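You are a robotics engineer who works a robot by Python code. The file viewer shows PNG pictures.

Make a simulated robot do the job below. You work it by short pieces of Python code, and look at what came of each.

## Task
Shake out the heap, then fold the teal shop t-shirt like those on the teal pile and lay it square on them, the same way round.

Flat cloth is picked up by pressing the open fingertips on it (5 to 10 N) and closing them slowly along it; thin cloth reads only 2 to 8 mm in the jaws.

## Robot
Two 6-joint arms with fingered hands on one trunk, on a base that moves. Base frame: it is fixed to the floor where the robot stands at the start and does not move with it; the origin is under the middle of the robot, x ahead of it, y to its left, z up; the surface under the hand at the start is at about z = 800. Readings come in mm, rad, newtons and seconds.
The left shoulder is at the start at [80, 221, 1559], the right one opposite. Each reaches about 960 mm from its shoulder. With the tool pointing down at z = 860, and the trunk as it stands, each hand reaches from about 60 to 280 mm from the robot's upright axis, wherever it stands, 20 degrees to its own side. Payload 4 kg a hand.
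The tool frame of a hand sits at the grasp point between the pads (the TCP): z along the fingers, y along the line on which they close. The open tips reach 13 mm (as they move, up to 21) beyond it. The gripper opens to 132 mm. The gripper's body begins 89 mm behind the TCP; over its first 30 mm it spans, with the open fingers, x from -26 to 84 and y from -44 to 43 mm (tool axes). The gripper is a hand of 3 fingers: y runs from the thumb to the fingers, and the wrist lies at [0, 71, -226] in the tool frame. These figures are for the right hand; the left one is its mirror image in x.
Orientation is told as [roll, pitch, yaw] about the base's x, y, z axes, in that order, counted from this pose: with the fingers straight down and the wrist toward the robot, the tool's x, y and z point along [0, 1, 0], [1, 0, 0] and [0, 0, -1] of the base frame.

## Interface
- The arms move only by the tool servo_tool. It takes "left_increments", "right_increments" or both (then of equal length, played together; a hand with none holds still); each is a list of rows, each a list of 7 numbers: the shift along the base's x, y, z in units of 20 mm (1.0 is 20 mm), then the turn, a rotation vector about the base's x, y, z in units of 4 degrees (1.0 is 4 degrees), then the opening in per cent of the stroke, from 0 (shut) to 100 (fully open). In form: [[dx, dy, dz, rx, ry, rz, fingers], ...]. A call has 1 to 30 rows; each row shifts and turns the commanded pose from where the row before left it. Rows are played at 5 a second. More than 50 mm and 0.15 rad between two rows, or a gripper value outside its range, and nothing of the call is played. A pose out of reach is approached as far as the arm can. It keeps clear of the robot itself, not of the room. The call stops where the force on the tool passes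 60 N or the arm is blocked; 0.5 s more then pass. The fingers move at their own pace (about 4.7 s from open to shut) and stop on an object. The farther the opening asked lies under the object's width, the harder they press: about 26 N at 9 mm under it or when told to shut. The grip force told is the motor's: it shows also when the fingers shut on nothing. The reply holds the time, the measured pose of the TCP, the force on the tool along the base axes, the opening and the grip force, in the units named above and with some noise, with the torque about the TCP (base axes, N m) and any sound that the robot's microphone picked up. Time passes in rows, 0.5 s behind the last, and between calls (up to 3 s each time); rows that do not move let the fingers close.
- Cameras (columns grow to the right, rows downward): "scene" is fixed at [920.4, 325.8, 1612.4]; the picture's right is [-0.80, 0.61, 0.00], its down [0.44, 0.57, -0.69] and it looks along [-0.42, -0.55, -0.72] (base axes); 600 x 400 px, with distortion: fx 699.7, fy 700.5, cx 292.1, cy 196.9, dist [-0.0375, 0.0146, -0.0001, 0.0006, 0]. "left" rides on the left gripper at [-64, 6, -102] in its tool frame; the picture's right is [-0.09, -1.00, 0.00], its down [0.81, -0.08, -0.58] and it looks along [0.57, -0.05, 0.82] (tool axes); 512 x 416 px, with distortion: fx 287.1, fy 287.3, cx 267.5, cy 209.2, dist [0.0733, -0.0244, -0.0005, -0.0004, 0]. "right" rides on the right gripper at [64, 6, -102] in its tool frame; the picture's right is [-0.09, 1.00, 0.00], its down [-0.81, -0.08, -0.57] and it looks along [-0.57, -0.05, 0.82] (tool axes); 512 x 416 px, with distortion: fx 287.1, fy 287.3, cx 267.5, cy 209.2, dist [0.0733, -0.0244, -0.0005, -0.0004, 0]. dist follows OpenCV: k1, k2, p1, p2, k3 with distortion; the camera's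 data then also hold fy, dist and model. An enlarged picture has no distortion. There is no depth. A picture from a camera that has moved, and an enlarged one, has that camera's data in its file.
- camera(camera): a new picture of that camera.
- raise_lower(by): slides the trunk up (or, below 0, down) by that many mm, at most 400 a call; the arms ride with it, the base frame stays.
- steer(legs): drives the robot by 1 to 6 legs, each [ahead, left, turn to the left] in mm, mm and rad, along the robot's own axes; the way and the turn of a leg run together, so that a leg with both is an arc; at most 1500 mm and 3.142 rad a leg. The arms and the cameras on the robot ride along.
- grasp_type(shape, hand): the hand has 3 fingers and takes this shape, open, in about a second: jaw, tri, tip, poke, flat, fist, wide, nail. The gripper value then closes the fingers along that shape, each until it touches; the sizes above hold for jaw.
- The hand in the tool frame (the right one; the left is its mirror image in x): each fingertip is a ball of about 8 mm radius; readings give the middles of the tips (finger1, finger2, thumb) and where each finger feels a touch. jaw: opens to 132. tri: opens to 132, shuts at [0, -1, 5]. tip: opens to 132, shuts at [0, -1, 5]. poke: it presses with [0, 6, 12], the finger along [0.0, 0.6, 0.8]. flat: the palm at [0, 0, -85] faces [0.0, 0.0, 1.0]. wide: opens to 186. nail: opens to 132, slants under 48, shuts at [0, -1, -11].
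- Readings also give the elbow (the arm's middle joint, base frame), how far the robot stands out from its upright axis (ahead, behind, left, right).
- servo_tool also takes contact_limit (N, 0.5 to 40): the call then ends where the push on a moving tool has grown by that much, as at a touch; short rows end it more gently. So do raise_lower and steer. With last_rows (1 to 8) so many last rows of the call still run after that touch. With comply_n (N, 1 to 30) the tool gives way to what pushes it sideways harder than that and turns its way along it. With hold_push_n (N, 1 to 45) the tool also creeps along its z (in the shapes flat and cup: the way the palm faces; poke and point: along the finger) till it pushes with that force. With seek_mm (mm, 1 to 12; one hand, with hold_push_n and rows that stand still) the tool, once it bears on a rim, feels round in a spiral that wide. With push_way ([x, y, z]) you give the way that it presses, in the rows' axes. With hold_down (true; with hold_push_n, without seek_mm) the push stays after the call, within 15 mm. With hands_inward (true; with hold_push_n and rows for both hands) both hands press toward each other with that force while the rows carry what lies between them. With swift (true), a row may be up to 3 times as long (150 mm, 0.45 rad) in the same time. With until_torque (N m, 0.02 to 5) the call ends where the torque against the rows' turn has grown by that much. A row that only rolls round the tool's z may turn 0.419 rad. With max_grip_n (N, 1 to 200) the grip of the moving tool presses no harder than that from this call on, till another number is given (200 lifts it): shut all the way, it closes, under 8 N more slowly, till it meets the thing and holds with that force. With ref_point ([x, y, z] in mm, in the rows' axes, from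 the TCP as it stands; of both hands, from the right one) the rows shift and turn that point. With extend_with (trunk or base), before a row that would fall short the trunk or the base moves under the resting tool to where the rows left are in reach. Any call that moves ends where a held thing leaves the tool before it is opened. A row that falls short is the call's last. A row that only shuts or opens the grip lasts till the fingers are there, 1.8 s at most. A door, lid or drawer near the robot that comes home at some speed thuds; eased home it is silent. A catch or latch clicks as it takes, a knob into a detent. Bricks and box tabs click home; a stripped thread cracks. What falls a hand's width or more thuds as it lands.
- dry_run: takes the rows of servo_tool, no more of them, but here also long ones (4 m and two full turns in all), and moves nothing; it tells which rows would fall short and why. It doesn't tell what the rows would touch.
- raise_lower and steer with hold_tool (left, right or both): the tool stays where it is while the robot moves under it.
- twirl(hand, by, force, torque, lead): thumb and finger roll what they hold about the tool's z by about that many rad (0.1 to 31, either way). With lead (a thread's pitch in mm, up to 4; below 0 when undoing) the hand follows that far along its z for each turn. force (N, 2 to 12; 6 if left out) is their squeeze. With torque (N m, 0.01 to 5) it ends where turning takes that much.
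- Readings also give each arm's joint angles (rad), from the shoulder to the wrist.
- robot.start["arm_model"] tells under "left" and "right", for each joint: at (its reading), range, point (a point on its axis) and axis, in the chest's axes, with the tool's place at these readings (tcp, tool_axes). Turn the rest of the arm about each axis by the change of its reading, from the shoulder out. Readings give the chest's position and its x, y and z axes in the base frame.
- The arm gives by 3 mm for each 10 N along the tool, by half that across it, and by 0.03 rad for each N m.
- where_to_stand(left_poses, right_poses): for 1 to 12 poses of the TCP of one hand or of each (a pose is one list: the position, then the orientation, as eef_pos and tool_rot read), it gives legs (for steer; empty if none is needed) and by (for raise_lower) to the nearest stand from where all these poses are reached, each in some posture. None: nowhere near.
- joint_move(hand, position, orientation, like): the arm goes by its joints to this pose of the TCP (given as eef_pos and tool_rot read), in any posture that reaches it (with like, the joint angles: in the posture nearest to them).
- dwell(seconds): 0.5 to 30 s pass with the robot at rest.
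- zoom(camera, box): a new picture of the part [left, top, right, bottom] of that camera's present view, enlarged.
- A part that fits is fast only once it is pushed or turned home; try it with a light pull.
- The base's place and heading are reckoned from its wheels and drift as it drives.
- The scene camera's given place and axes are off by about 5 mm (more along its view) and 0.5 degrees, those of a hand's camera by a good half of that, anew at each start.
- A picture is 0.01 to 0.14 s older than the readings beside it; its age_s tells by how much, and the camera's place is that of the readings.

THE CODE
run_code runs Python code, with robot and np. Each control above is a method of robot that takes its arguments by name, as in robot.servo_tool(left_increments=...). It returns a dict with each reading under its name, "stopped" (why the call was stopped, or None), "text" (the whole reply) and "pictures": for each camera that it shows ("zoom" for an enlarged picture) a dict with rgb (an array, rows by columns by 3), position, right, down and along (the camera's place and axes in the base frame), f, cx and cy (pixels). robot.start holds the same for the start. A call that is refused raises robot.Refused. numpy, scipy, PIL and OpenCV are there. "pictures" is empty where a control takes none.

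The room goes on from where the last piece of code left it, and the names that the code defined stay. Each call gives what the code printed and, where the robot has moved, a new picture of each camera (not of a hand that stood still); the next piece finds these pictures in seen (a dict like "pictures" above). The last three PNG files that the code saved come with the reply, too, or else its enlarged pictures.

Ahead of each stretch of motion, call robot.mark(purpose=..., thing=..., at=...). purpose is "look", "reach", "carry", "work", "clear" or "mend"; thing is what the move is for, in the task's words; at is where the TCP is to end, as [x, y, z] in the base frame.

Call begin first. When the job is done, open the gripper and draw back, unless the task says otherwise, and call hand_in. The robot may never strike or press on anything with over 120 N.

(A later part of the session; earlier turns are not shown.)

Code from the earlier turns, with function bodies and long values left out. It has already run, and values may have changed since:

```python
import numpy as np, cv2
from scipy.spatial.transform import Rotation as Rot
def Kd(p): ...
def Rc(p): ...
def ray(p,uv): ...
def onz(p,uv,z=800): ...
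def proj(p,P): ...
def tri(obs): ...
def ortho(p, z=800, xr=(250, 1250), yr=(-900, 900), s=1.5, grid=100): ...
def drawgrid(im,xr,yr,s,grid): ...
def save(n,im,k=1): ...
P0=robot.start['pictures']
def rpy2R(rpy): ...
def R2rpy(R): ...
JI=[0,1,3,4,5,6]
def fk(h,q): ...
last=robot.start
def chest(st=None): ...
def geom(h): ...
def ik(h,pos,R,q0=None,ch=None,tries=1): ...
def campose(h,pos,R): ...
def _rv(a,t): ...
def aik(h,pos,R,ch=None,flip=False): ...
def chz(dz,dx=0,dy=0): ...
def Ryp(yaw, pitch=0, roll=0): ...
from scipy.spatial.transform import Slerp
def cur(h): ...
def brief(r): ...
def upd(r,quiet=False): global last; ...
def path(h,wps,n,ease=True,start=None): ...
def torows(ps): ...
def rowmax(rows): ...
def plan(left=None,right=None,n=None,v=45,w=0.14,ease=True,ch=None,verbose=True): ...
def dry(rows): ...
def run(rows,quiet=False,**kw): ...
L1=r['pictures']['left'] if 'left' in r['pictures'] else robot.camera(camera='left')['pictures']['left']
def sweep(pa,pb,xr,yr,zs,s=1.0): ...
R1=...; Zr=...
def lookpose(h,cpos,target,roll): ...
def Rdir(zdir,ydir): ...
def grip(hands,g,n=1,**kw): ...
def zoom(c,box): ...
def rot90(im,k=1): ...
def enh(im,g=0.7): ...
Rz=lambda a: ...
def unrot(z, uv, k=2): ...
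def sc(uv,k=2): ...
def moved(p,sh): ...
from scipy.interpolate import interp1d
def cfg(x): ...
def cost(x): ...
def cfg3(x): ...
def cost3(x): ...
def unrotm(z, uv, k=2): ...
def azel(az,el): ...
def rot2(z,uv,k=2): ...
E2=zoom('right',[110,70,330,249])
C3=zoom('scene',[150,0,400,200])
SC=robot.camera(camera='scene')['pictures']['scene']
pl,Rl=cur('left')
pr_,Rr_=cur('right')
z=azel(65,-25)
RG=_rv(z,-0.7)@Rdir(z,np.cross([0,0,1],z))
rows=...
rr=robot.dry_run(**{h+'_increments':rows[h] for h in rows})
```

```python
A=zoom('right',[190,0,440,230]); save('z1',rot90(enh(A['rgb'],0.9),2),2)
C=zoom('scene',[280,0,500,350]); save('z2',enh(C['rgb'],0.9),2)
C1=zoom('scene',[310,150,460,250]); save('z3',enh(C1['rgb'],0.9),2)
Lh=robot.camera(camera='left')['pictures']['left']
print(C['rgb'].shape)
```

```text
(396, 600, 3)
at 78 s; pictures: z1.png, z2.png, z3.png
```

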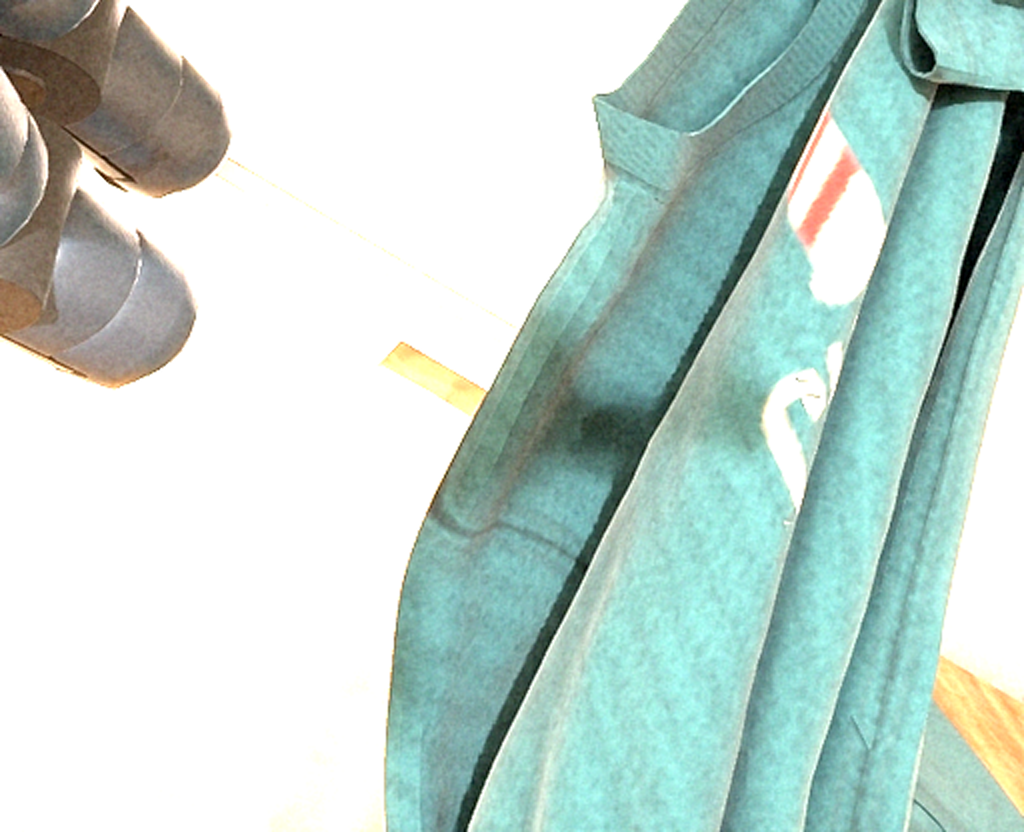

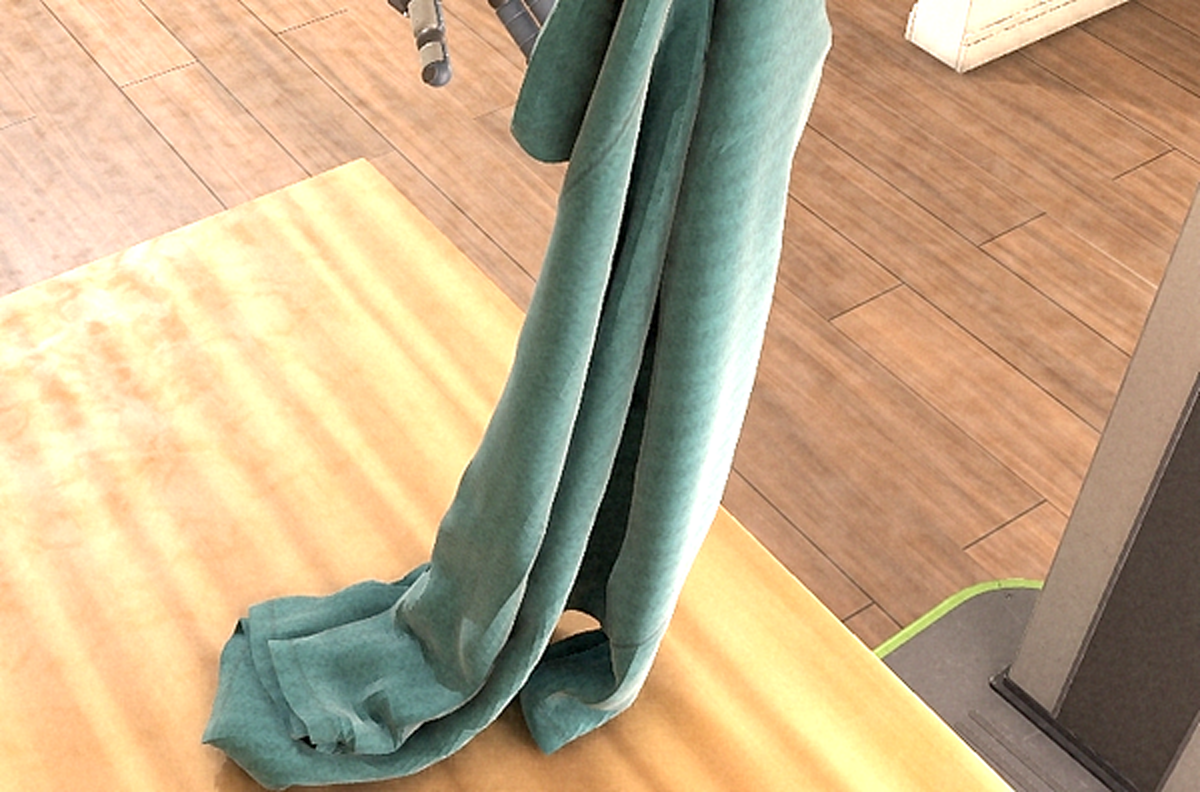

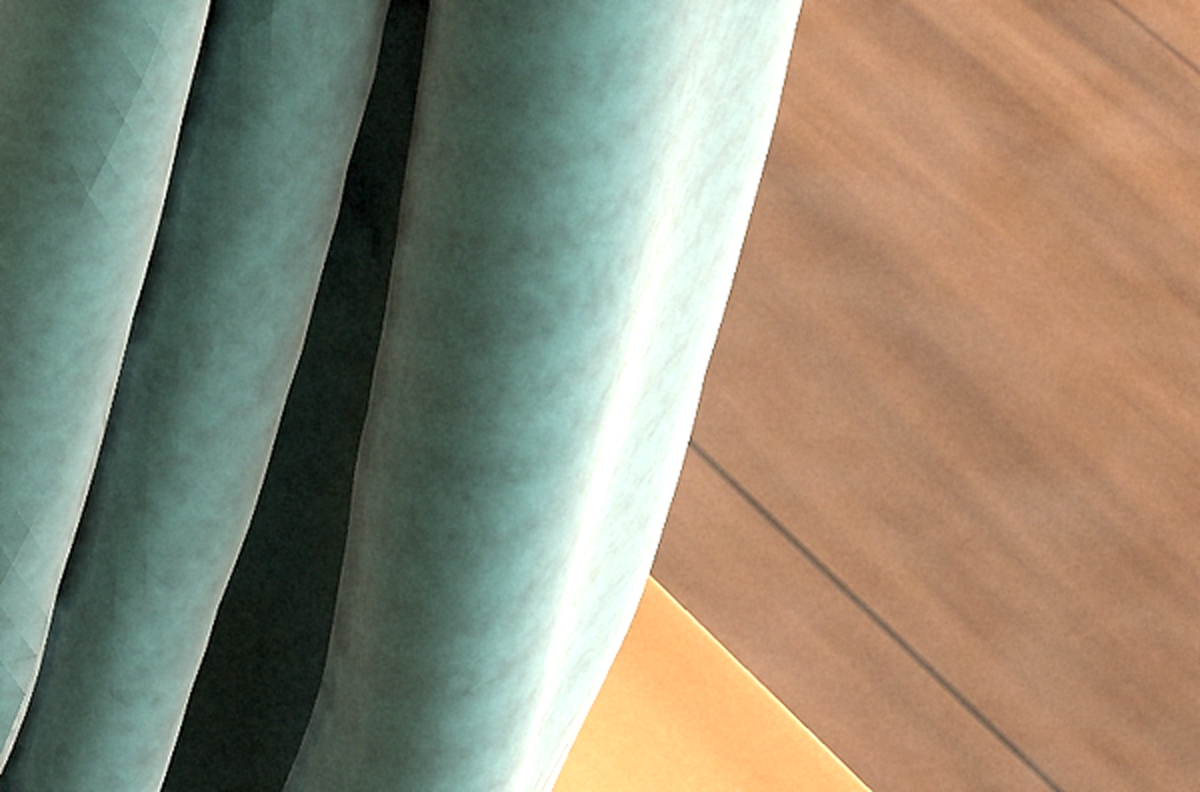

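```python
for nme,uv in(('sh2',(428,515)),('seam in',(583,560)),('coltip2',(595,97))):
    v=ray(A,rot2(A,uv))[0]; o_=A['position']; print(nme,[(o_+v*((y-o_[1])/v[1])).round().tolist() for y in(-160,-130,-100,-70)])
for az in(45,60):
  for el in(-15,-25,-35):
    z=azel(az,el); print(az,el,[(tw,round(float(aik('right',[470,-120,945],_rv(z,tw)@Rdir(z,np.cross([0,0,1],z)))[0]),2),round(float(aik('right',[470,-120,945],_rv(z,tw)@Rdir(z,np.cross([0,0,1],z)))[1][6]),2)) for tw in(-0.6,-0.4,-0.2,0,0.2)])
print(last['right_joint angles'])
```

```text
sh2 [[439.0, -160.0, 942.0], [442.0, -130.0, 931.0], [445.0, -100.0, 919.0], [449.0, -70.0, 908.0]]
seam in [[482.0, -160.0, 951.0], [490.0, -130.0, 941.0], [497.0, -100.0, 931.0], [505.0, -70.0, 920.0]]
coltip2 [[418.0, -160.0, 1062.0], [420.0, -130.0, 1063.0], [421.0, -100.0, 1064.0], [422.0, -70.0, 1064.0]]
45 -15 [(-0.6, 0.16, 1.3), (-0.4, 0.08, 1.4), (-0.2, 0.02, 1.51), (0, 0.01, 1.66), (0.2, 0.22, 2.02)]
45 -25 [(-0.6, 0.31, 1.36), (-0.4, 0.2, 1.43), (-0.2, 0.09, 1.49), (0, -0.21, 1.35), (0.2, 0.76, -1.42)]
45 -35 [(-0.6, 0.58, 1.55), (-0.4, 0.57, 1.71), (-0.2, 0.76, -1.82), (0, 0.76, -1.49), (0.2, 0.77, -1.39)]
60 -15 [(-0.6, 0.65, 1.68), (-0.4, 0.68, 1.88), (-0.2, 0.78, 2.13), (0, 0.56, 2.44), (0.2, 0.14, 2.86)]
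60 -25 [(-0.6, 0.85, 1.8), (-0.4, 0.88, 2.02), (-0.2, 0.68, 2.33), (0, 0.25, 2.75), (0.2, 0.01, -3.0)]
60 -35 [(-0.6, 0.87, 1.98), (-0.4, 0.73, 2.27), (-0.2, 0.31, 2.69), (0, -0.03, -3.03), (0.2, 0.5, -2.5)]
[0.991, -0.051, 0.0, 1.532, 1.62, -1.616, 2.253]
at 78 s; pictures: none, as the robot has not moved
```

```python
z=azel(62,-22); RG=_rv(z,-0.2)@Rdir(z,np.cross([0,0,1],z))
S2=np.array([442,-125,938.])
print([ (aik('right',S2-b*z,RG)[0].round(2),aik('right',S2-b*z,RG)[1][JI].round(2)) for b in(-40,0,85)])
rows=plan(right=[(S2-85*z,RG,55)],v=28,w=0.1)
rr=robot.dry_run(right_increments=rows['right']); print(rr['text'])
if 'every row' in rr['text']:
    robot.mark(purpose='reach',thing="the t-shirt's second shoulder",at=[float(x) for x in S2+20*z])
    r=run(rows)
    D=zoom('right',[150,0,410,211]); save('z1',rot90(enh(D['rgb'],0.9),2),2)
```

```text
[(np.float64(0.81), array([ 0.12, -0.27,  1.36,  2.05, -0.57,  2.1 ])), (np.float64(0.75), array([ 0.29, -0.32,  1.44,  1.85, -0.7 ,  2.25])), (np.float64(0.57), array([ 0.66, -0.36,  1.58,  1.58, -1.02,  2.43]))]
right n 9 max [24.47  0.07] min margin 0.42 at 0 end 0.57
every row is in reach
right fingertips at the last pose, as now bent (base frame): [[352.0, -172.0, 945.0], [353.0, -162.0, 967.0], [463.0, -215.0, 979.0]]
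t 81.4 stopped None
  left [499.4, -89.3, 1331.2] [-0.986, 0.187, 1.195] F [3.3, -0.2, -1.4] w 0.0 gf 26.4
  right [404.8, -195.2, 969.3] [-1.18, 0.188, 2.733] F [0.0, -1.7, 3.5] w 72.6 gf 0.1
  base [-2.1, -1.0, -0.002] chest [2.1, -0.8, 1558.6]
   right joints allow a turn about the tool's z of: [0.349, -1.571]
at 81 s; pictures: scene, right, z1.png
```

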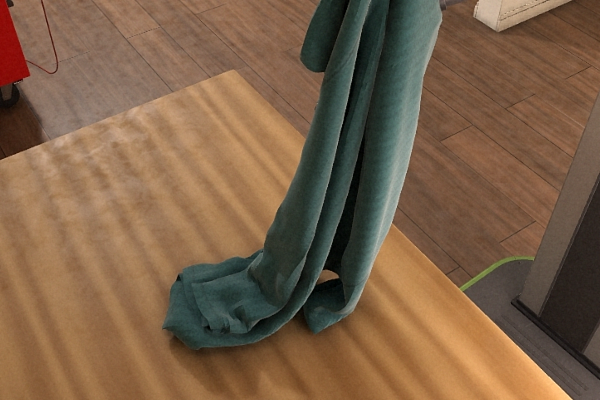

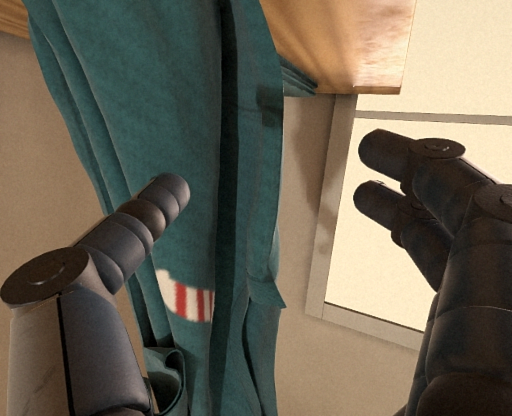

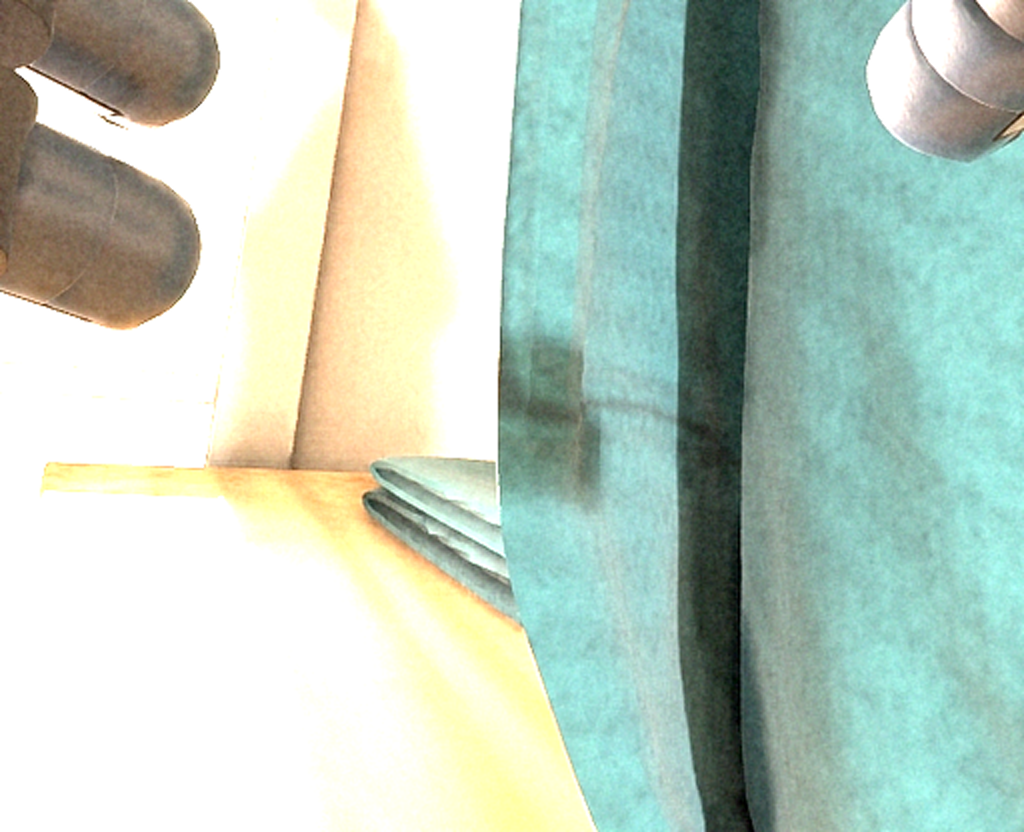

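```python
print(tri([(A,rot2(A,(428,515))),(D,rot2(D,(500,402)))]))
print(tri([(A,rot2(A,(470,535))),(D,rot2(D,(560,415)))]))
def curve_match(za,fa,ca,zb,fb,cb):
    cbb=interp1d(np.arange(len(cb)),np.array(cb,float),axis=0)(np.linspace(0,len(cb)-1,200))
    for a in ca:
        es=[tri([(za,fa(za,a)),(zb,fb(zb,x))]) for x in cbb]
        er=np.array([np.linalg.norm(e[1][1]) for e in es]); i=int(np.argmin(er)); print(a,cbb[i].round(),es[i][0].round(),er[i].round(1))
curve_match(A,rot2,[(428,515),(450,528),(470,535),(500,523),(540,535),(583,560)],D,rot2,[(500,402),(560,415),(590,402),(640,405),(690,425),(740,455)])
curve_match(A,rot2,[(650,440),(610,520),(570,610)],D,rot2,[(762,0),(752,150),(745,350),(740,600),(750,830)])
pr_,Rr_=cur('right'); print([ (pr_+Rr_@np.array(t)).round() for t in last['right_fingertips']], D['position'])
PS=zoom('right',[275,45,335,100]); save('z1',rot90(PS['rgb'],2),2)
```

```text
(array([ 443.25862411, -105.58601027,  923.61304842]), [array([0.3, 4.1]), array([-4.1, -5.9])])
(array([459.84162432, -96.14707139, 920.86097216]), [array([0.1, 3.7]), array([-3.4, -5.3])])
(428, 515) [538. 410.] [ 444. -117.  926.] 0.1
(450, 528) [596. 402.] [ 451. -125.  928.] 0.1
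(470, 535) [621. 404.] [ 457. -121.  928.] 0.1
(500, 523) [596. 402.] [469. -90. 925.] 0.1
(540, 535) [637. 405.] [485. -78. 923.] 0.1
(583, 560) [686. 423.] [507. -64. 918.] 0.1
(650, 440) [751. 167.] [497. -98. 975.] 0.4
(610, 520) [746. 312.] [499. -96. 945.] 0.3
(570, 610) [742. 478.] [505. -91. 911.] 0.4
[array([ 367., -179.,  948.]), array([ 367., -168.,  970.]), array([ 447., -210.,  977.])] [ 356.6 -302.6  948.1]
at 81 s; pictures: z1.png
```

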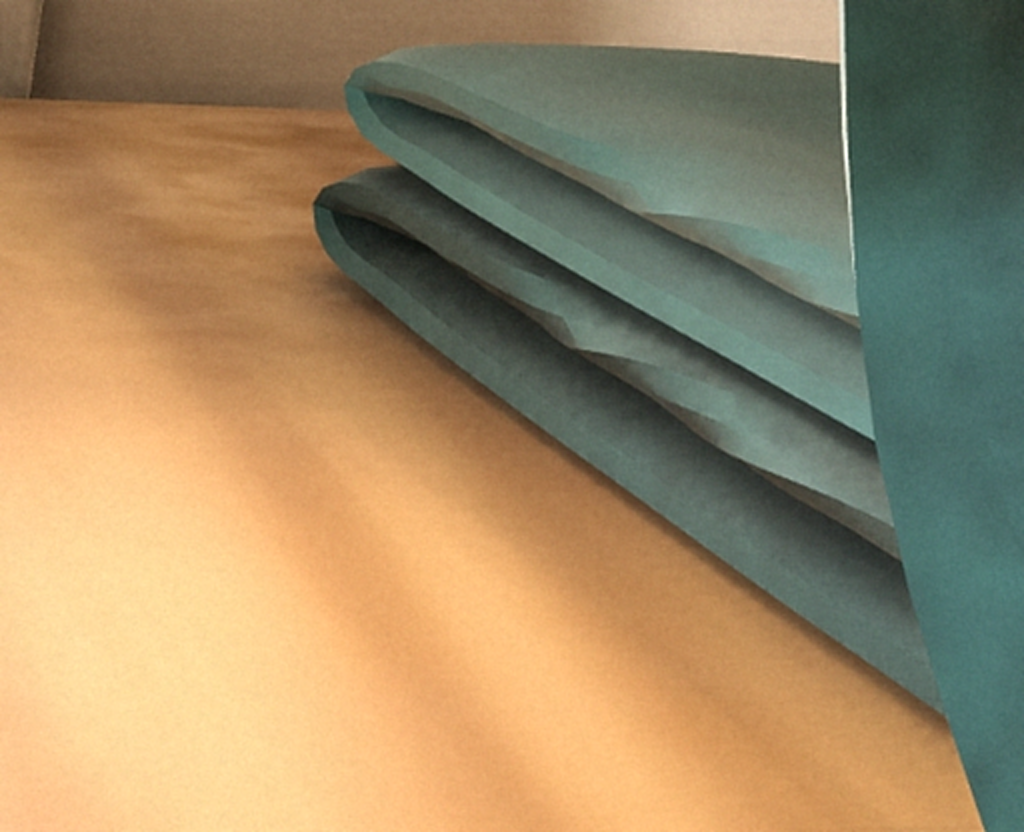

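```python
z=azel(56,-20); RG=_rv(z,-0.2)@Rdir(z,np.cross([0,0,1],z))
G=np.array([459,-92,934.])
print(aik('right',G,RG))
rows=plan(right=[(G-55*z,RG,34),(G,RG,32)],n=9)
rr=robot.dry_run(right_increments=rows['right']); print(rr['text'])
if 'every row' in rr['text']:
    r=run(rows)
    E=zoom('right',[150,80,400,283]); save('z1',rot90(enh(E['rgb'],0.9),2),2)
```

```text
(np.float64(0.5482609073682574), array([ 0.05743179, -0.31918976,  0.        ,  1.40373473,  2.31407909,
       -0.47165638,  1.913806  ]))
right n 9 max [17.6   0.03] min margin 0.55 at 8 end 0.55
every row is in reach
right fingertips at the last pose, as now bent (base frame): [[424.0, -71.0, 913.0], [425.0, -61.0, 935.0], [499.0, -111.0, 941.0]]
t 83.6 stopped None
  left [499.4, -89.3, 1331.2] [-0.986, 0.187, 1.195] F [2.9, 0.0, -1.5] w 0.0 gf 25.5
  right [458.4, -91.8, 934.2] [-1.215, 0.182, 2.616] F [-0.8, -1.0, 4.3] w 41.2 gf 0.1
  base [-2.1, -1.0, -0.002] chest [2.3, -0.7, 1558.6]
   right joints allow a turn about the tool's z of: [0.175, -5.585]
at 84 s; pictures: scene, right, z1.png
```

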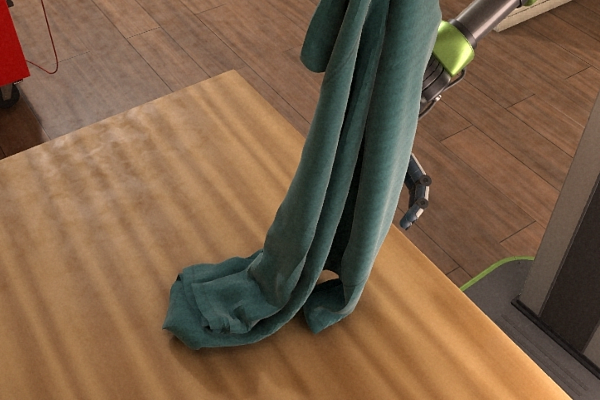

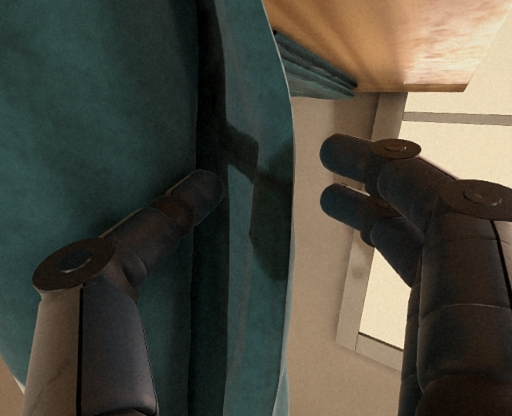

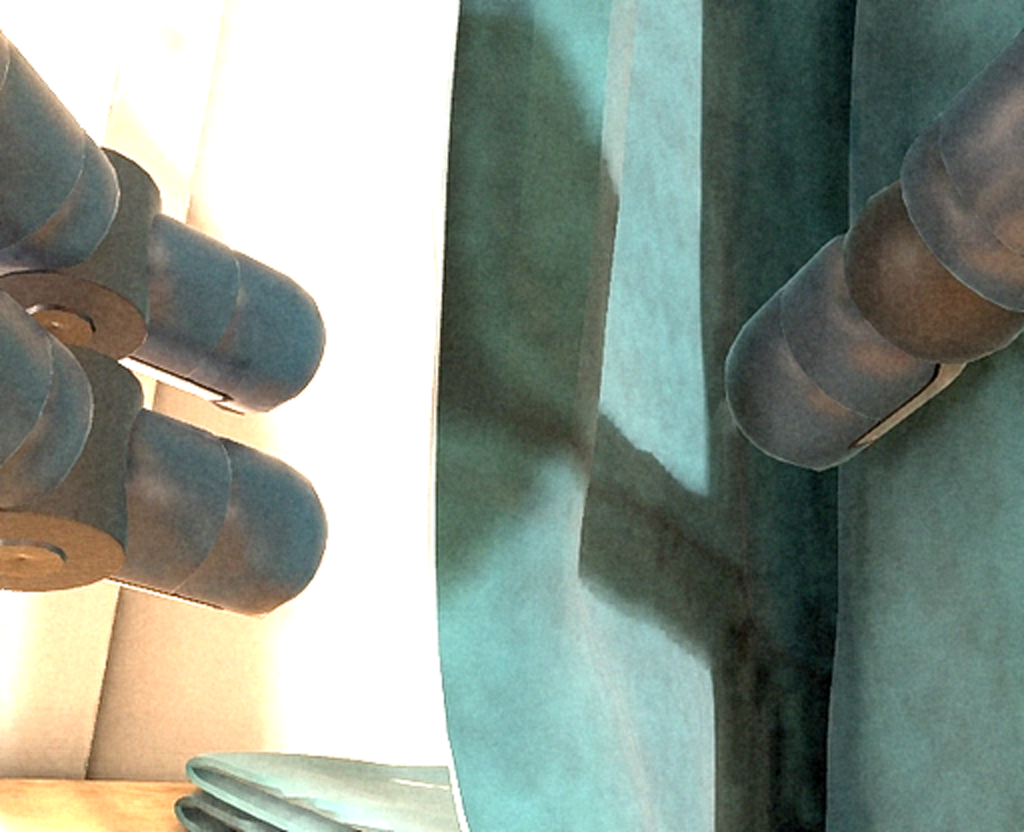

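```python
X,e=tri([(D,rot2(D,(500,402))),(E,rot2(E,(440,398)))]); pr_,Rr_=cur('right'); print(X.round(),e,(Rr_.T@(X-pr_)).round())
X2,e=tri([(D,rot2(D,(580,410))),(E,rot2(E,(585,460)))]); print(X2.round(),e,(Rr_.T@(X2-pr_)).round())
dep=(Rr_.T@(X-pr_))[2]
if -30<dep<-10:
    r=grip(['right'],0,2)
    E3=zoom('right',[170,100,370,262]); save('z1',rot90(enh(E3['rgb'],0.9),2),2)
```

```text
[ 441. -106.  926.] [array([-0.1, -0.1]), array([0.1, 0. ])] [ 14.   9. -17.]
[461. -98. 924.] [array([0.2, 0.1]), array([-0.3, -0.2])] [12. -4.  0.]
t 86.6 stopped None
  left [499.3, -89.3, 1331.2] [-0.986, 0.187, 1.195] F [3.0, -0.2, -1.4] w 0.0 gf 26.1
  right [458.8, -91.6, 934.2] [-1.215, 0.183, 2.616] F [0.0, -0.8, 4.3] w 0.0 gf 25.8
  base [-2.1, -1.0, -0.002] chest [2.1, -0.7, 1558.6]
   right joints allow a turn about the tool's z of: [0.175, -5.585] | left_mean force: [2.98, -0.04, -1.38] | right_mean force: [-0.29, -0.96, 4.22]
at 87 s; pictures: scene, right, z1.png
```

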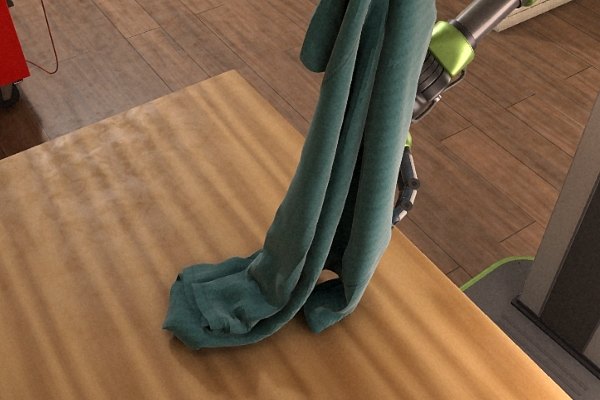

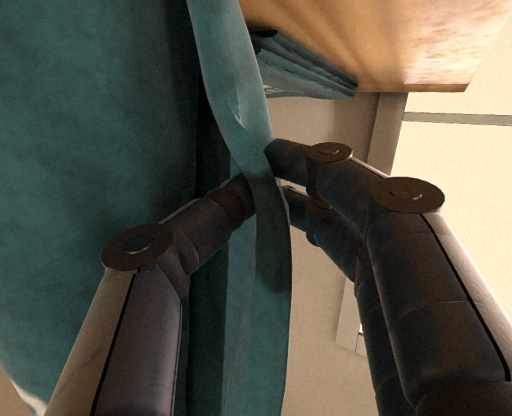

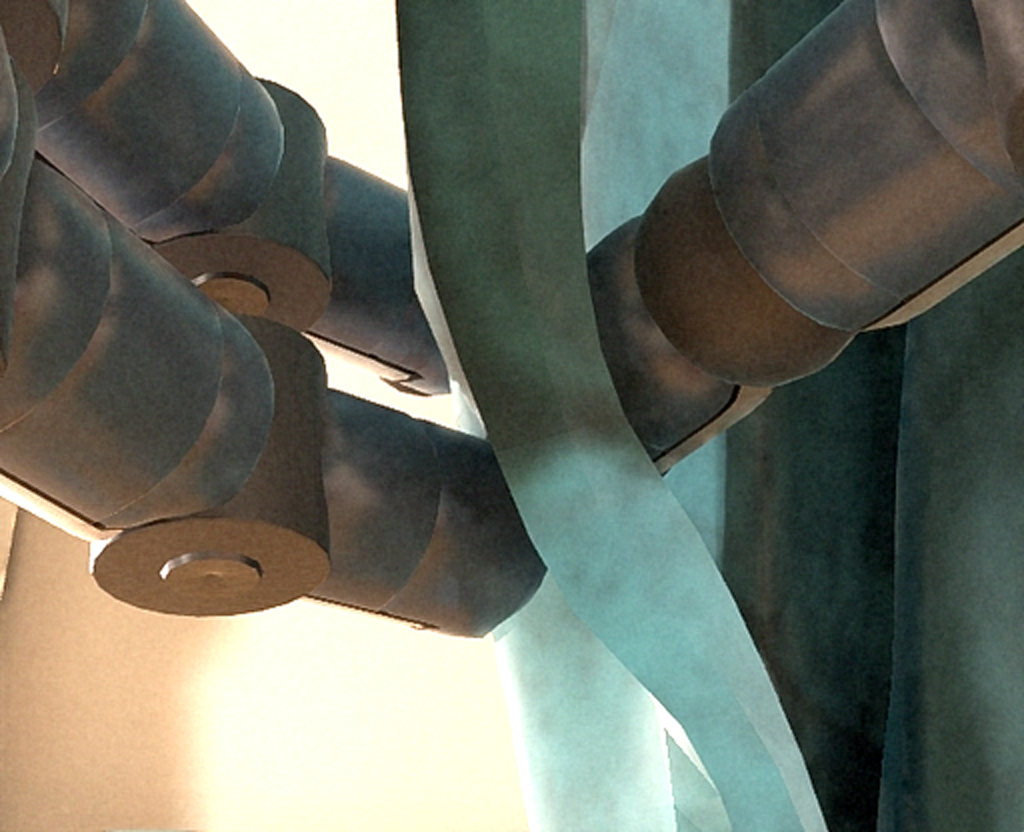

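```python
for x in(800,900,1000,1080):
    try:
        w=robot.where_to_stand(right_poses=[[x,-400,820,0,0,1.57]],left_poses=[[x,-100,820,0,0,-1.57]]); print(x,w if not isinstance(w,dict) else {k:v for k,v in w.items() if k!='pictures'})
    except Exception as e: print(x,'ERR',e)
print(onz(R1,[[186,365],[333,365],[190,412],[337,412]],200), R1['position'])
```

```text
800 {'stopped': None, 'text': 'legs: [[300.0, -225.0, 0.0]]\nby: -200.0', 'legs': [[300.0, -225.0, 0.0]], 'by': -200.0}
900 {'stopped': None, 'text': 'legs: [[375.0, -225.0, 0.0]]\nby: -200.0', 'legs': [[375.0, -225.0, 0.0]], 'by': -200.0}
1000 {'stopped': None, 'text': 'legs: [[375.0, -225.0, 0.0]]\nby: -200.0', 'legs': [[375.0, -225.0, 0.0]], 'by': -200.0}
1080 {'stopped': None, 'text': 'legs: None\nby: None', 'legs': None, 'by': None}
[[  20.27182247  247.76139408  200.        ]
 [  -5.16396875 -248.66792613  200.        ]
 [-141.59883049  246.63200239  200.        ]
 [-163.16620844 -250.20928171  200.        ]] [ 590.  -115.3 1150.9]
at 87 s; pictures: scene
```

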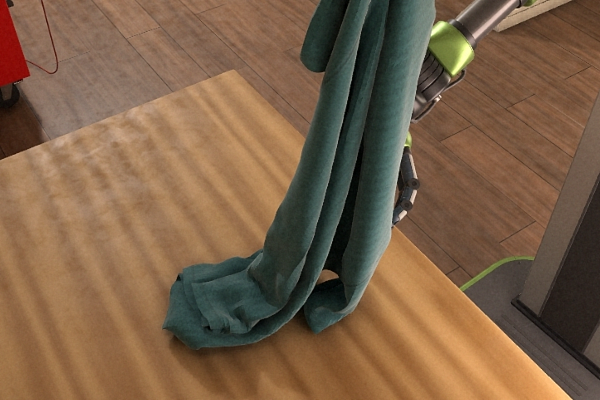

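```python
for y in(-350,-450,-550,-650,100,250):
    w=robot.where_to_stand(right_poses=[[950,y-200,820,0,0,1.57]],left_poses=[[950,y+200,820,0,0,-1.57]]); print(y,w['legs'],w['by'])
def chb(bx,by,hd,dz):
    A=Rz(hd); return (np.array([bx,by,0])+A@np.array([5.6,0,1558.6+dz]),A)
for bx in(100,180,250):
  for dz in(0,-100,-200):
    ch=chb(bx,-250,0,dz); o_=[]
    for yaw,pt in((1.57,0),(1.57,-0.3),(-1.57,0),(2.4,0),(0,0),(0,-0.3)):
        xs=[x for x in range(300,1150,10) if aik('right',[x,-600,805],Ryp(yaw,pt),ch)[0]>0.03]
        o_.append((yaw,pt,(min(xs),max(xs)) if xs else None))
    print(bx,dz,o_)
```

```text
-350 [[375.0, -225.0, 0.0]] -200.0
-450 [[375.0, -225.0, 0.0]] -200.0
-550 [[750.0, -825.0, 0.0], [0.0, 0.0, 0.262]] 0.0
-650 [[750.0, -825.0, 0.0], [0.0, 0.0, 0.262]] 0.0
100 [[375.0, 75.0, 0.0]] -200.0
250 [[375.0, 150.0, 0.0]] -200.0
100 0 [(1.57, 0, (300, 650)), (1.57, -0.3, (300, 710)), (-1.57, 0, (300, 610)), (2.4, 0, (300, 700)), (0, 0, (300, 570)), (0, -0.3, (300, 650))]
100 -100 [(1.57, 0, (300, 740)), (1.57, -0.3, (300, 800)), (-1.57, 0, (410, 710)), (2.4, 0, (300, 790)), (0, 0, (650, 660)), (0, -0.3, (300, 740))]
100 -200 [(1.57, 0, (300, 810)), (1.57, -0.3, (300, 870)), (-1.57, 0, (620, 780)), (2.4, 0, (300, 860)), (0, 0, None), (0, -0.3, (760, 800))]
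180 0 [(1.57, 0, (300, 730)), (1.57, -0.3, (320, 790)), (-1.57, 0, (300, 690)), (2.4, 0, (300, 780)), (0, 0, (300, 650)), (0, -0.3, (300, 730))]
180 -100 [(1.57, 0, (300, 820)), (1.57, -0.3, (320, 880)), (-1.57, 0, (490, 790)), (2.4, 0, (300, 870)), (0, 0, (300, 740)), (0, -0.3, (300, 820))]
180 -200 [(1.57, 0, (300, 890)), (1.57, -0.3, (320, 950)), (-1.57, 0, (700, 860)), (2.4, 0, (300, 940)), (0, 0, None), (0, -0.3, (300, 880))]
250 0 [(1.57, 0, (320, 800)), (1.57, -0.3, (390, 860)), (-1.57, 0, (300, 760)), (2.4, 0, (360, 850)), (0, 0, (300, 720)), (0, -0.3, (300, 800))]
250 -100 [(1.57, 0, (320, 890)), (1.57, -0.3, (390, 950)), (-1.57, 0, (560, 860)), (2.4, 0, (360, 940)), (0, 0, (300, 810)), (0, -0.3, (300, 890))]
250 -200 [(1.57, 0, (320, 960)), (1.57, -0.3, (390, 1020)), (-1.57, 0, (770, 930)), (2.4, 0, (360, 1010)), (0, 0, (300, 330)), (0, -0.3, (300, 950))]
at 87 s; pictures: scene
```

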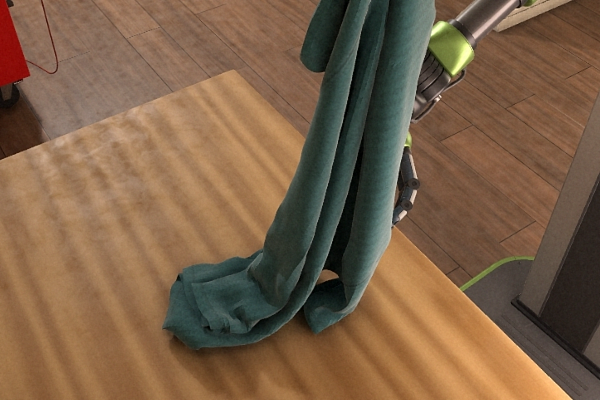

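```python
for pos,h,sg in(([560,0,1580],'left',1),([600,0,1580],'left',1),([560,-390,1580],'right',-1),([600,-390,1580],'right',-1)):
    for pt in(-0.3,-0.6,-0.9):
        print(h,pos,pt,[(yw,round(float(aik(h,pos,Ryp(sg*yw,pt))[0]),2),aik(h,pos,Ryp(sg*yw,pt))[1][[4,5,6]].round(1).tolist()) for yw in(2.2,2.5,2.8,3.1)])
print(last['left_joint angles'],last['right_joint angles'])
```

```text
left [560, 0, 1580] -0.3 [(2.2, -0.19, [0.3, -2.2, 2.8]), (2.5, -0.16, [0.0, -2.2, 2.9]), (2.8, -0.12, [-0.2, -2.1, 3.0]), (3.1, -0.12, [-0.5, -2.1, -3.1])]
left [560, 0, 1580] -0.6 [(2.2, -0.05, [0.1, -2.1, 2.6]), (2.5, 0.03, [-0.1, -2.0, 2.8]), (2.8, 0.07, [-0.4, -1.9, 2.9]), (3.1, -0.11, [-0.6, -1.9, 3.1])]
left [560, 0, 1580] -0.9 [(2.2, 0.19, [0.0, -1.8, 2.4]), (2.5, 0.21, [-0.2, -1.7, 2.6]), (2.8, 0.13, [-0.4, -1.6, 2.9]), (3.1, -0.12, [-0.7, -1.5, 3.1])]
left [600, 0, 1580] -0.3 [(2.2, -0.1, [0.3, -2.1, 2.8]), (2.5, -0.05, [0.1, -2.1, 2.9]), (2.8, -0.05, [-0.2, -2.0, 3.1]), (3.1, -0.08, [-0.4, -2.0, -3.1])]
left [600, 0, 1580] -0.6 [(2.2, 0.05, [0.2, -2.0, 2.6]), (2.5, 0.13, [-0.0, -1.9, 2.8]), (2.8, 0.04, [-0.3, -1.8, 3.0]), (3.1, -0.12, [-0.5, -1.8, -3.1])]
left [600, 0, 1580] -0.9 [(2.2, 0.29, [0.1, -1.7, 2.4]), (2.5, 0.31, [-0.1, -1.6, 2.7]), (2.8, 0.1, [-0.4, -1.5, 2.9]), (3.1, -0.11, [-0.6, -1.5, -3.1])]
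right [560, -390, 1580] -0.3 [(2.2, -0.19, [1.2, -2.2, 2.7]), (2.5, -0.14, [1.0, -2.2, 2.9]), (2.8, -0.13, [0.7, -2.1, 3.0]), (3.1, -0.15, [0.5, -2.2, 3.1])]
right [560, -390, 1580] -0.6 [(2.2, 0.02, [1.2, -2.0, 2.6]), (2.5, 0.09, [1.0, -1.9, 2.8]), (2.8, 0.03, [0.8, -1.9, 3.0]), (3.1, -0.12, [0.6, -1.9, -3.1])]
right [560, -390, 1580] -0.9 [(2.2, 0.27, [1.2, -1.7, 2.4]), (2.5, 0.27, [1.1, -1.6, 2.6]), (2.8, 0.11, [0.8, -1.6, 2.9]), (3.1, -0.14, [0.6, -1.6, 3.1])]
right [600, -390, 1580] -0.3 [(2.2, -0.14, [1.1, -2.1, 2.6]), (2.5, -0.08, [0.9, -2.1, 2.8]), (2.8, -0.05, [0.7, -2.1, 2.9]), (3.1, -0.08, [0.4, -2.1, 3.1])]
right [600, -390, 1580] -0.6 [(2.2, 0.06, [1.1, -1.9, 2.5]), (2.5, 0.14, [0.9, -1.9, 2.7]), (2.8, 0.09, [0.7, -1.8, 2.9]), (3.1, -0.11, [0.5, -1.8, 3.1])]
right [600, -390, 1580] -0.9 [(2.2, 0.3, [1.2, -1.7, 2.3]), (2.5, 0.37, [1.0, -1.6, 2.6]), (2.8, 0.17, [0.8, -1.5, 2.8]), (3.1, -0.09, [0.5, -1.5, 3.1])]
[-0.51, 0.113, 0.0, 2.382, 0.684, -1.367, 1.7] [0.058, -0.332, 0.0, 1.419, 2.311, -0.469, 1.92]
at 87 s; pictures: none, as the robot has not moved
```

```python
pl,Rl=cur('left'); pr_,Rr_=cur('right')
RLs=Ryp(2.5,-0.9); RRs=Ryp(-2.5,-0.9)
sl=Slerp([0,1],Rot.from_matrix([Rl,RLs])); sr=Slerp([0,1],Rot.from_matrix([Rr_,RRs]))
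Lw=[];Rw=[]
for f in(0.15,0.3,0.5,0.7,0.85,1):
    p=pl+(np.array([620,-5,1580])-pl)*f
    a=f*np.pi/2; rad=399-45*np.sin(np.pi*f)**0.7-14*f if f<1 else 385
    d_=np.array([-0.1*(1-f),-np.sin(a),-np.cos(a)]); d_/=np.linalg.norm(d_)
    Lw.append((p,sl(f).as_matrix(),0,f)); Rw.append((p+rad*d_,sr(f).as_matrix(),0,f))
rows=plan(left=Lw,right=Rw,v=40,w=0.12)
def sep(rows):
    a=cur('left')[0]+np.cumsum(np.array(rows['left'])[:,:3]*20,0); b=cur('right')[0]+np.cumsum(np.array(rows['right'])[:,:3]*20,0)
    return np.linalg.norm(a-b,axis=1).round()
print(sep(rows))
rr=robot.dry_run(**{h+'_increments':rows[h] for h in rows}); print(rr['text'])
```

```text
left n 23 max [13.77  0.05] min margin 0.16 at 5 end 0.34
right n 23 max [39.98  0.08] min margin 0.29 at 15 end 0.42
[396. 389. 380. 372. 366. 361. 357. 354. 351. 349. 347. 347. 347. 348.
 349. 351. 354. 357. 362. 368. 376. 383. 385.]
every row is in reach
left fingertips at the last pose, as now bent (base frame): [[626.0, 6.0, 1579.0], [617.0, -12.0, 1565.0], [625.0, -9.0, 1579.0]]
right fingertips at the last pose, as now bent (base frame): [[627.0, -403.0, 1579.0], [619.0, -384.0, 1567.0], [628.0, -386.0, 1581.0]]
at 87 s; pictures: scene
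```

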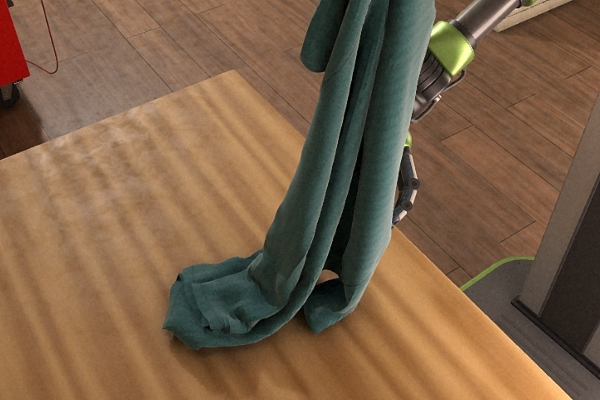

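```python
robot.mark(purpose='work',thing='the t-shirt (lift and spread it by the shoulders)',at=[620,-390,1580])
r=run(rows)
```

```text
t 92.9 stopped None
  left [619.0, -6.2, 1578.8] [-0.648, 0.681, 2.265] F [2.4, 1.2, -0.6] w 0.0 gf 25.9
  right [620.3, -390.5, 1579.8] [0.646, 0.681, -2.262] F [1.3, 1.4, 1.0] w 0.0 gf 26.2
  base [-2.1, -1.0, -0.002] chest [4.9, -2.3, 1558.6]
   left joints allow a turn about the tool's z of: [0.873, -0.349] | right joints allow a turn about the tool's z of: [0.524, -0.873]
at 93 s; pictures: scene, right, left
```

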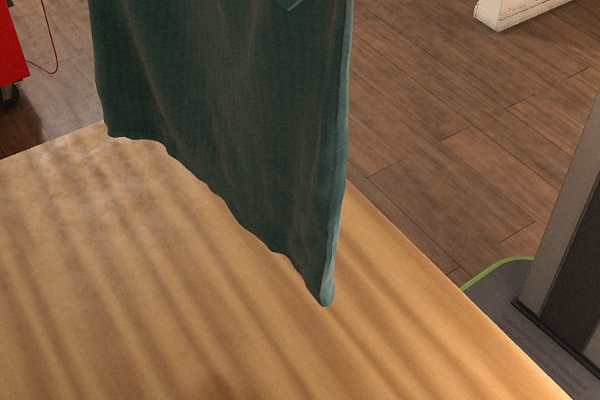

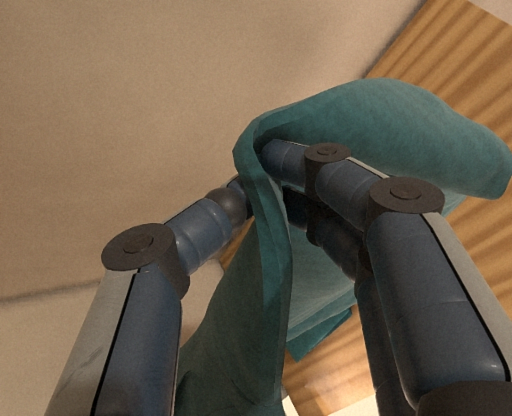

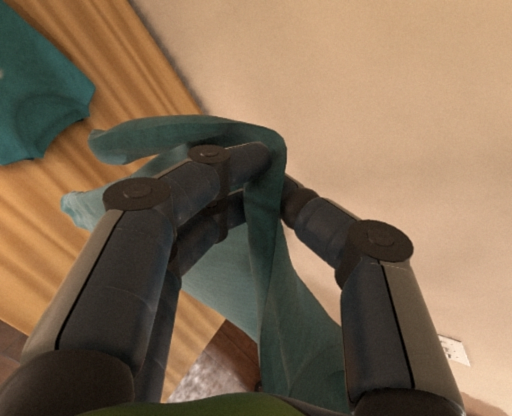

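```python
SC=robot.camera(camera='scene')['pictures']['scene']
C=zoom('scene',[60,0,400,320]); save('z1',enh(C['rgb'],0.9),2)
for nme,uv in(('hemL',(327,305)),('hemR',(108,135)),('mid',(215,195))):
    v=ray(SC,uv)[0]; o_=SC['position']; print(nme,[(o_+v*((x-o_[0])/v[0])).round().tolist() for x in(590,620,650)])
LL=robot.camera(camera='left')['pictures']['left']; RRp=robot.camera(camera='right')['pictures']['right']
print(tri([(SC,(328,304)),(LL,(64,205))]))
r=robot.dwell(seconds=0.5); upd(r)
```

```text
hemL [[590.0, -39.0, 912.0], [620.0, -6.0, 975.0], [650.0, 27.0, 1039.0]]
hemR [[590.0, -691.0, 730.0], [620.0, -599.0, 810.0], [650.0, -507.0, 890.0]]
mid [[590.0, -290.0, 896.0], [620.0, -234.0, 961.0], [650.0, -178.0, 1026.0]]
(array([615.16210467, -19.23970466, 961.3701014 ]), [array([-5.6, -1.7]), array([-4.2, -0.5])])
t 95.1 stopped None
  left [619.0, -6.3, 1578.8] [-0.648, 0.681, 2.264] F [2.3, 1.2, -0.7] w 0.0 gf 26.6
  right [620.2, -390.4, 1579.9] [0.646, 0.681, -2.262] F [1.5, 1.2, 1.0] w 0.0 gf 26.3
  base [-2.1, -1.0, -0.002] chest [4.8, -2.4, 1558.6]
   left_mean force: [2.51, 1.16, -0.56] | right_mean force: [1.41, 1.3, 0.93]
at 95 s; pictures: scene, z1.png
```

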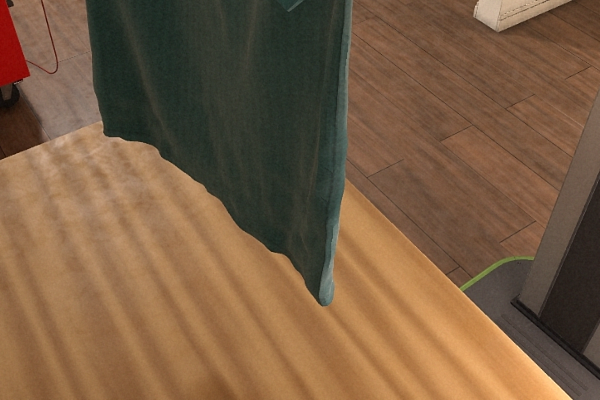

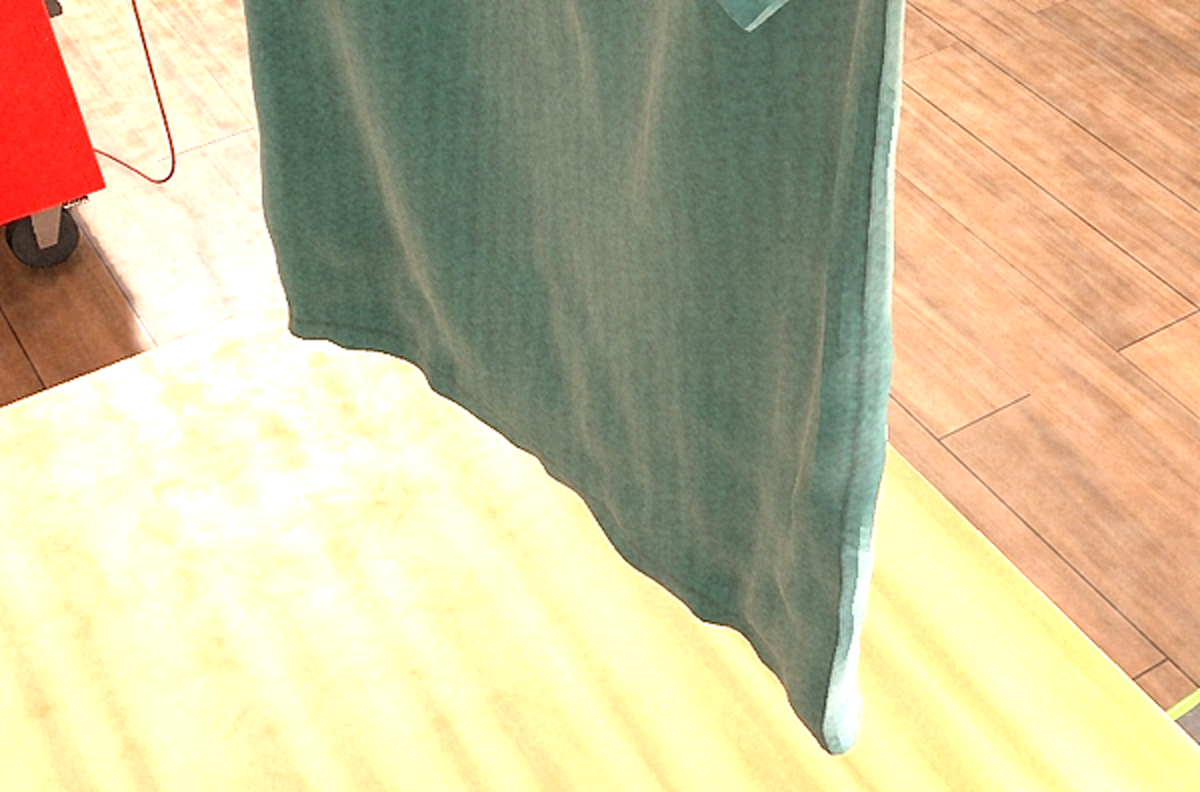

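```python
def sw(seq): return [[a/20,b/20,c/20,0,0,0,0] for a,b,c in seq]
seq=[(45,0,40),(0,0,0),(-70,0,-70),(0,0,0),(70,0,70),(0,0,0),(-70,0,-70),(0,0,0),(25,0,30),(0,0,0)]
rows={'left':sw(seq),'right':sw(seq)}
rows['right'][-2][1]=-0.4
robot.mark(purpose='work',thing='the t-shirt (shake it out)',at=[620,-398,1580])
r=run(rows,swift=True)
```

```text
t 98.6 stopped None
  left [625.0, -5.0, 1576.4] [-0.646, 0.679, 2.265] F [2.4, 0.9, -0.8] w 0.0 gf 26.1
  right [625.8, -397.2, 1577.7] [0.646, 0.681, -2.262] F [0.6, 0.7, 1.6] w 0.0 gf 25.8
  base [-2.2, -1.0, -0.002] chest [4.9, -2.1, 1558.6]
   left joints allow a turn about the tool's z of: [0.873, -0.349] | right joints allow a turn about the tool's z of: [0.524, -0.873]
at 99 s; pictures: scene, right, left
```

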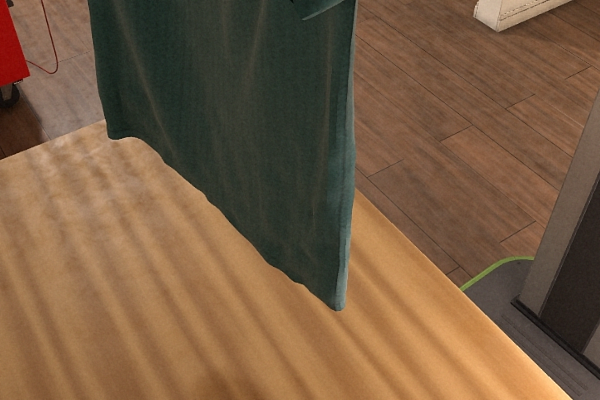

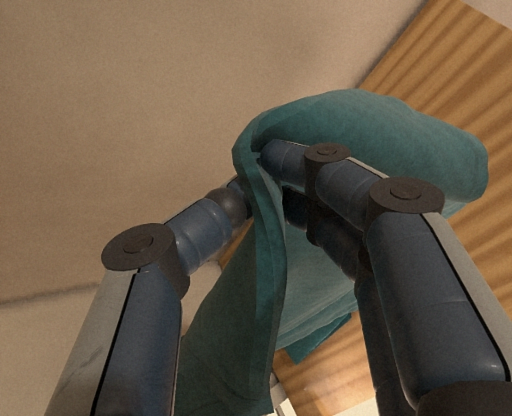

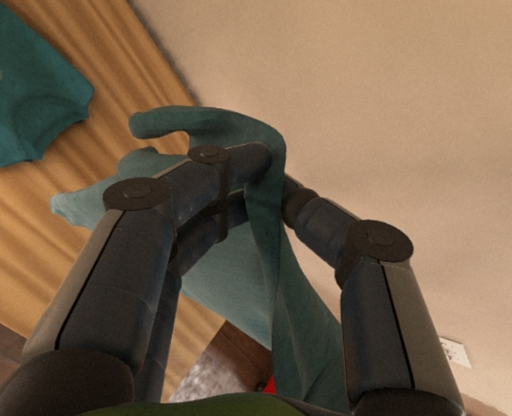

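```python
print(tri([(P0['left'],(365.5,343.5)),(D,rot2(D,(46,463)))]))
print(tri([(P0['right'],(306,101)),(Zr,(800/2,240/2))]))
def sweepg(pa,pb,xr,yr,zs,s=1.0):
    out=[]
    for z in zs:
        a=ortho(pa,z,xr,yr,s,0).astype(np.float32).sum(2); b=ortho(pb,z,xr,yr,s,0).astype(np.float32).sum(2)
        a=cv2.GaussianBlur(a,(0,0),2)-cv2.GaussianBlur(a,(0,0),15); b=cv2.GaussianBlur(b,(0,0),2)-cv2.GaussianBlur(b,(0,0),15)
        out.append((a*b).sum()/np.sqrt((a*a).sum()*(b*b).sum()))
    return np.array(out)
zs=np.arange(760,825,3)
for pa,pb,xr,yr in((P0['right'],R1,(470,720),(-300,-240)),(P0['left'],L1,(450,570),(180,280)),(P0['right'],Lh,(480,720),(-500,-400))):
    o_=sweepg(pa,pb,xr,yr,zs); print(zs[o_.argmax()],o_.round(2))
for zt in(785,800):
    print(zt,'scene corner',onz(SC,(235,70),zt).round(),'front',onz(SC,[(400,228),(570,396)],zt).round().tolist(),'end',onz(SC,(2,159),zt).round())
    print('  left cam far corner',onz(Lh,(338,60),zt).round(),onz(Lh,(10,55),zt).round(),'R1 front',onz(R1,[(160,361),(410,363)],zt).round().tolist())
save('z1',Lh['rgb'],2)
```

```text
(array([411.55596881, 577.63948561, 790.63186774]), [array([0.8, 0.8]), array([-0.6, -1. ])])
(array([ 621.96642683, -198.51204613,  891.41188318]), [array([-1.8,  0.8]), array([-0.6, -1.5])])
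766 [0.74 0.75 0.76 0.76 0.75 0.75 0.74 0.72 0.68 0.65 0.64 0.62 0.58 0.54
 0.5  0.47 0.45 0.42 0.4  0.37 0.34 0.32]
796 [0.94 0.94 0.94 0.94 0.93 0.93 0.93 0.94 0.94 0.94 0.94 0.95 0.95 0.95
 0.93 0.85 0.73 0.64 0.57 0.52 0.49 0.47]
790 [0.17 0.18 0.19 0.19 0.19 0.19 0.19 0.19 0.21 0.23 0.24 0.24 0.23 0.23
 0.22 0.2  0.17 0.16 0.15 0.16 0.16 0.16]
785 scene corner [ 320. -651.  785.] front [[347.0, -149.0, 785.0], [370.0, 197.0, 785.0]] end [ 787. -683.  785.]
  left cam far corner [1101. -707.  785.] [1141.  178.  785.] R1 front [[378.0, 58.0, 785.0], [361.0, -262.0, 785.0]]
800 scene corner [ 331. -633.  800.] front [[357.0, -140.0, 800.0], [380.0, 199.0, 800.0]] end [ 790. -665.  800.]
  left cam far corner [1086. -692.  800.] [1125.  173.  800.] R1 front [[387.0, 51.0, 800.0], [370.0, -256.0, 800.0]]
at 99 s; pictures: z1.png
```

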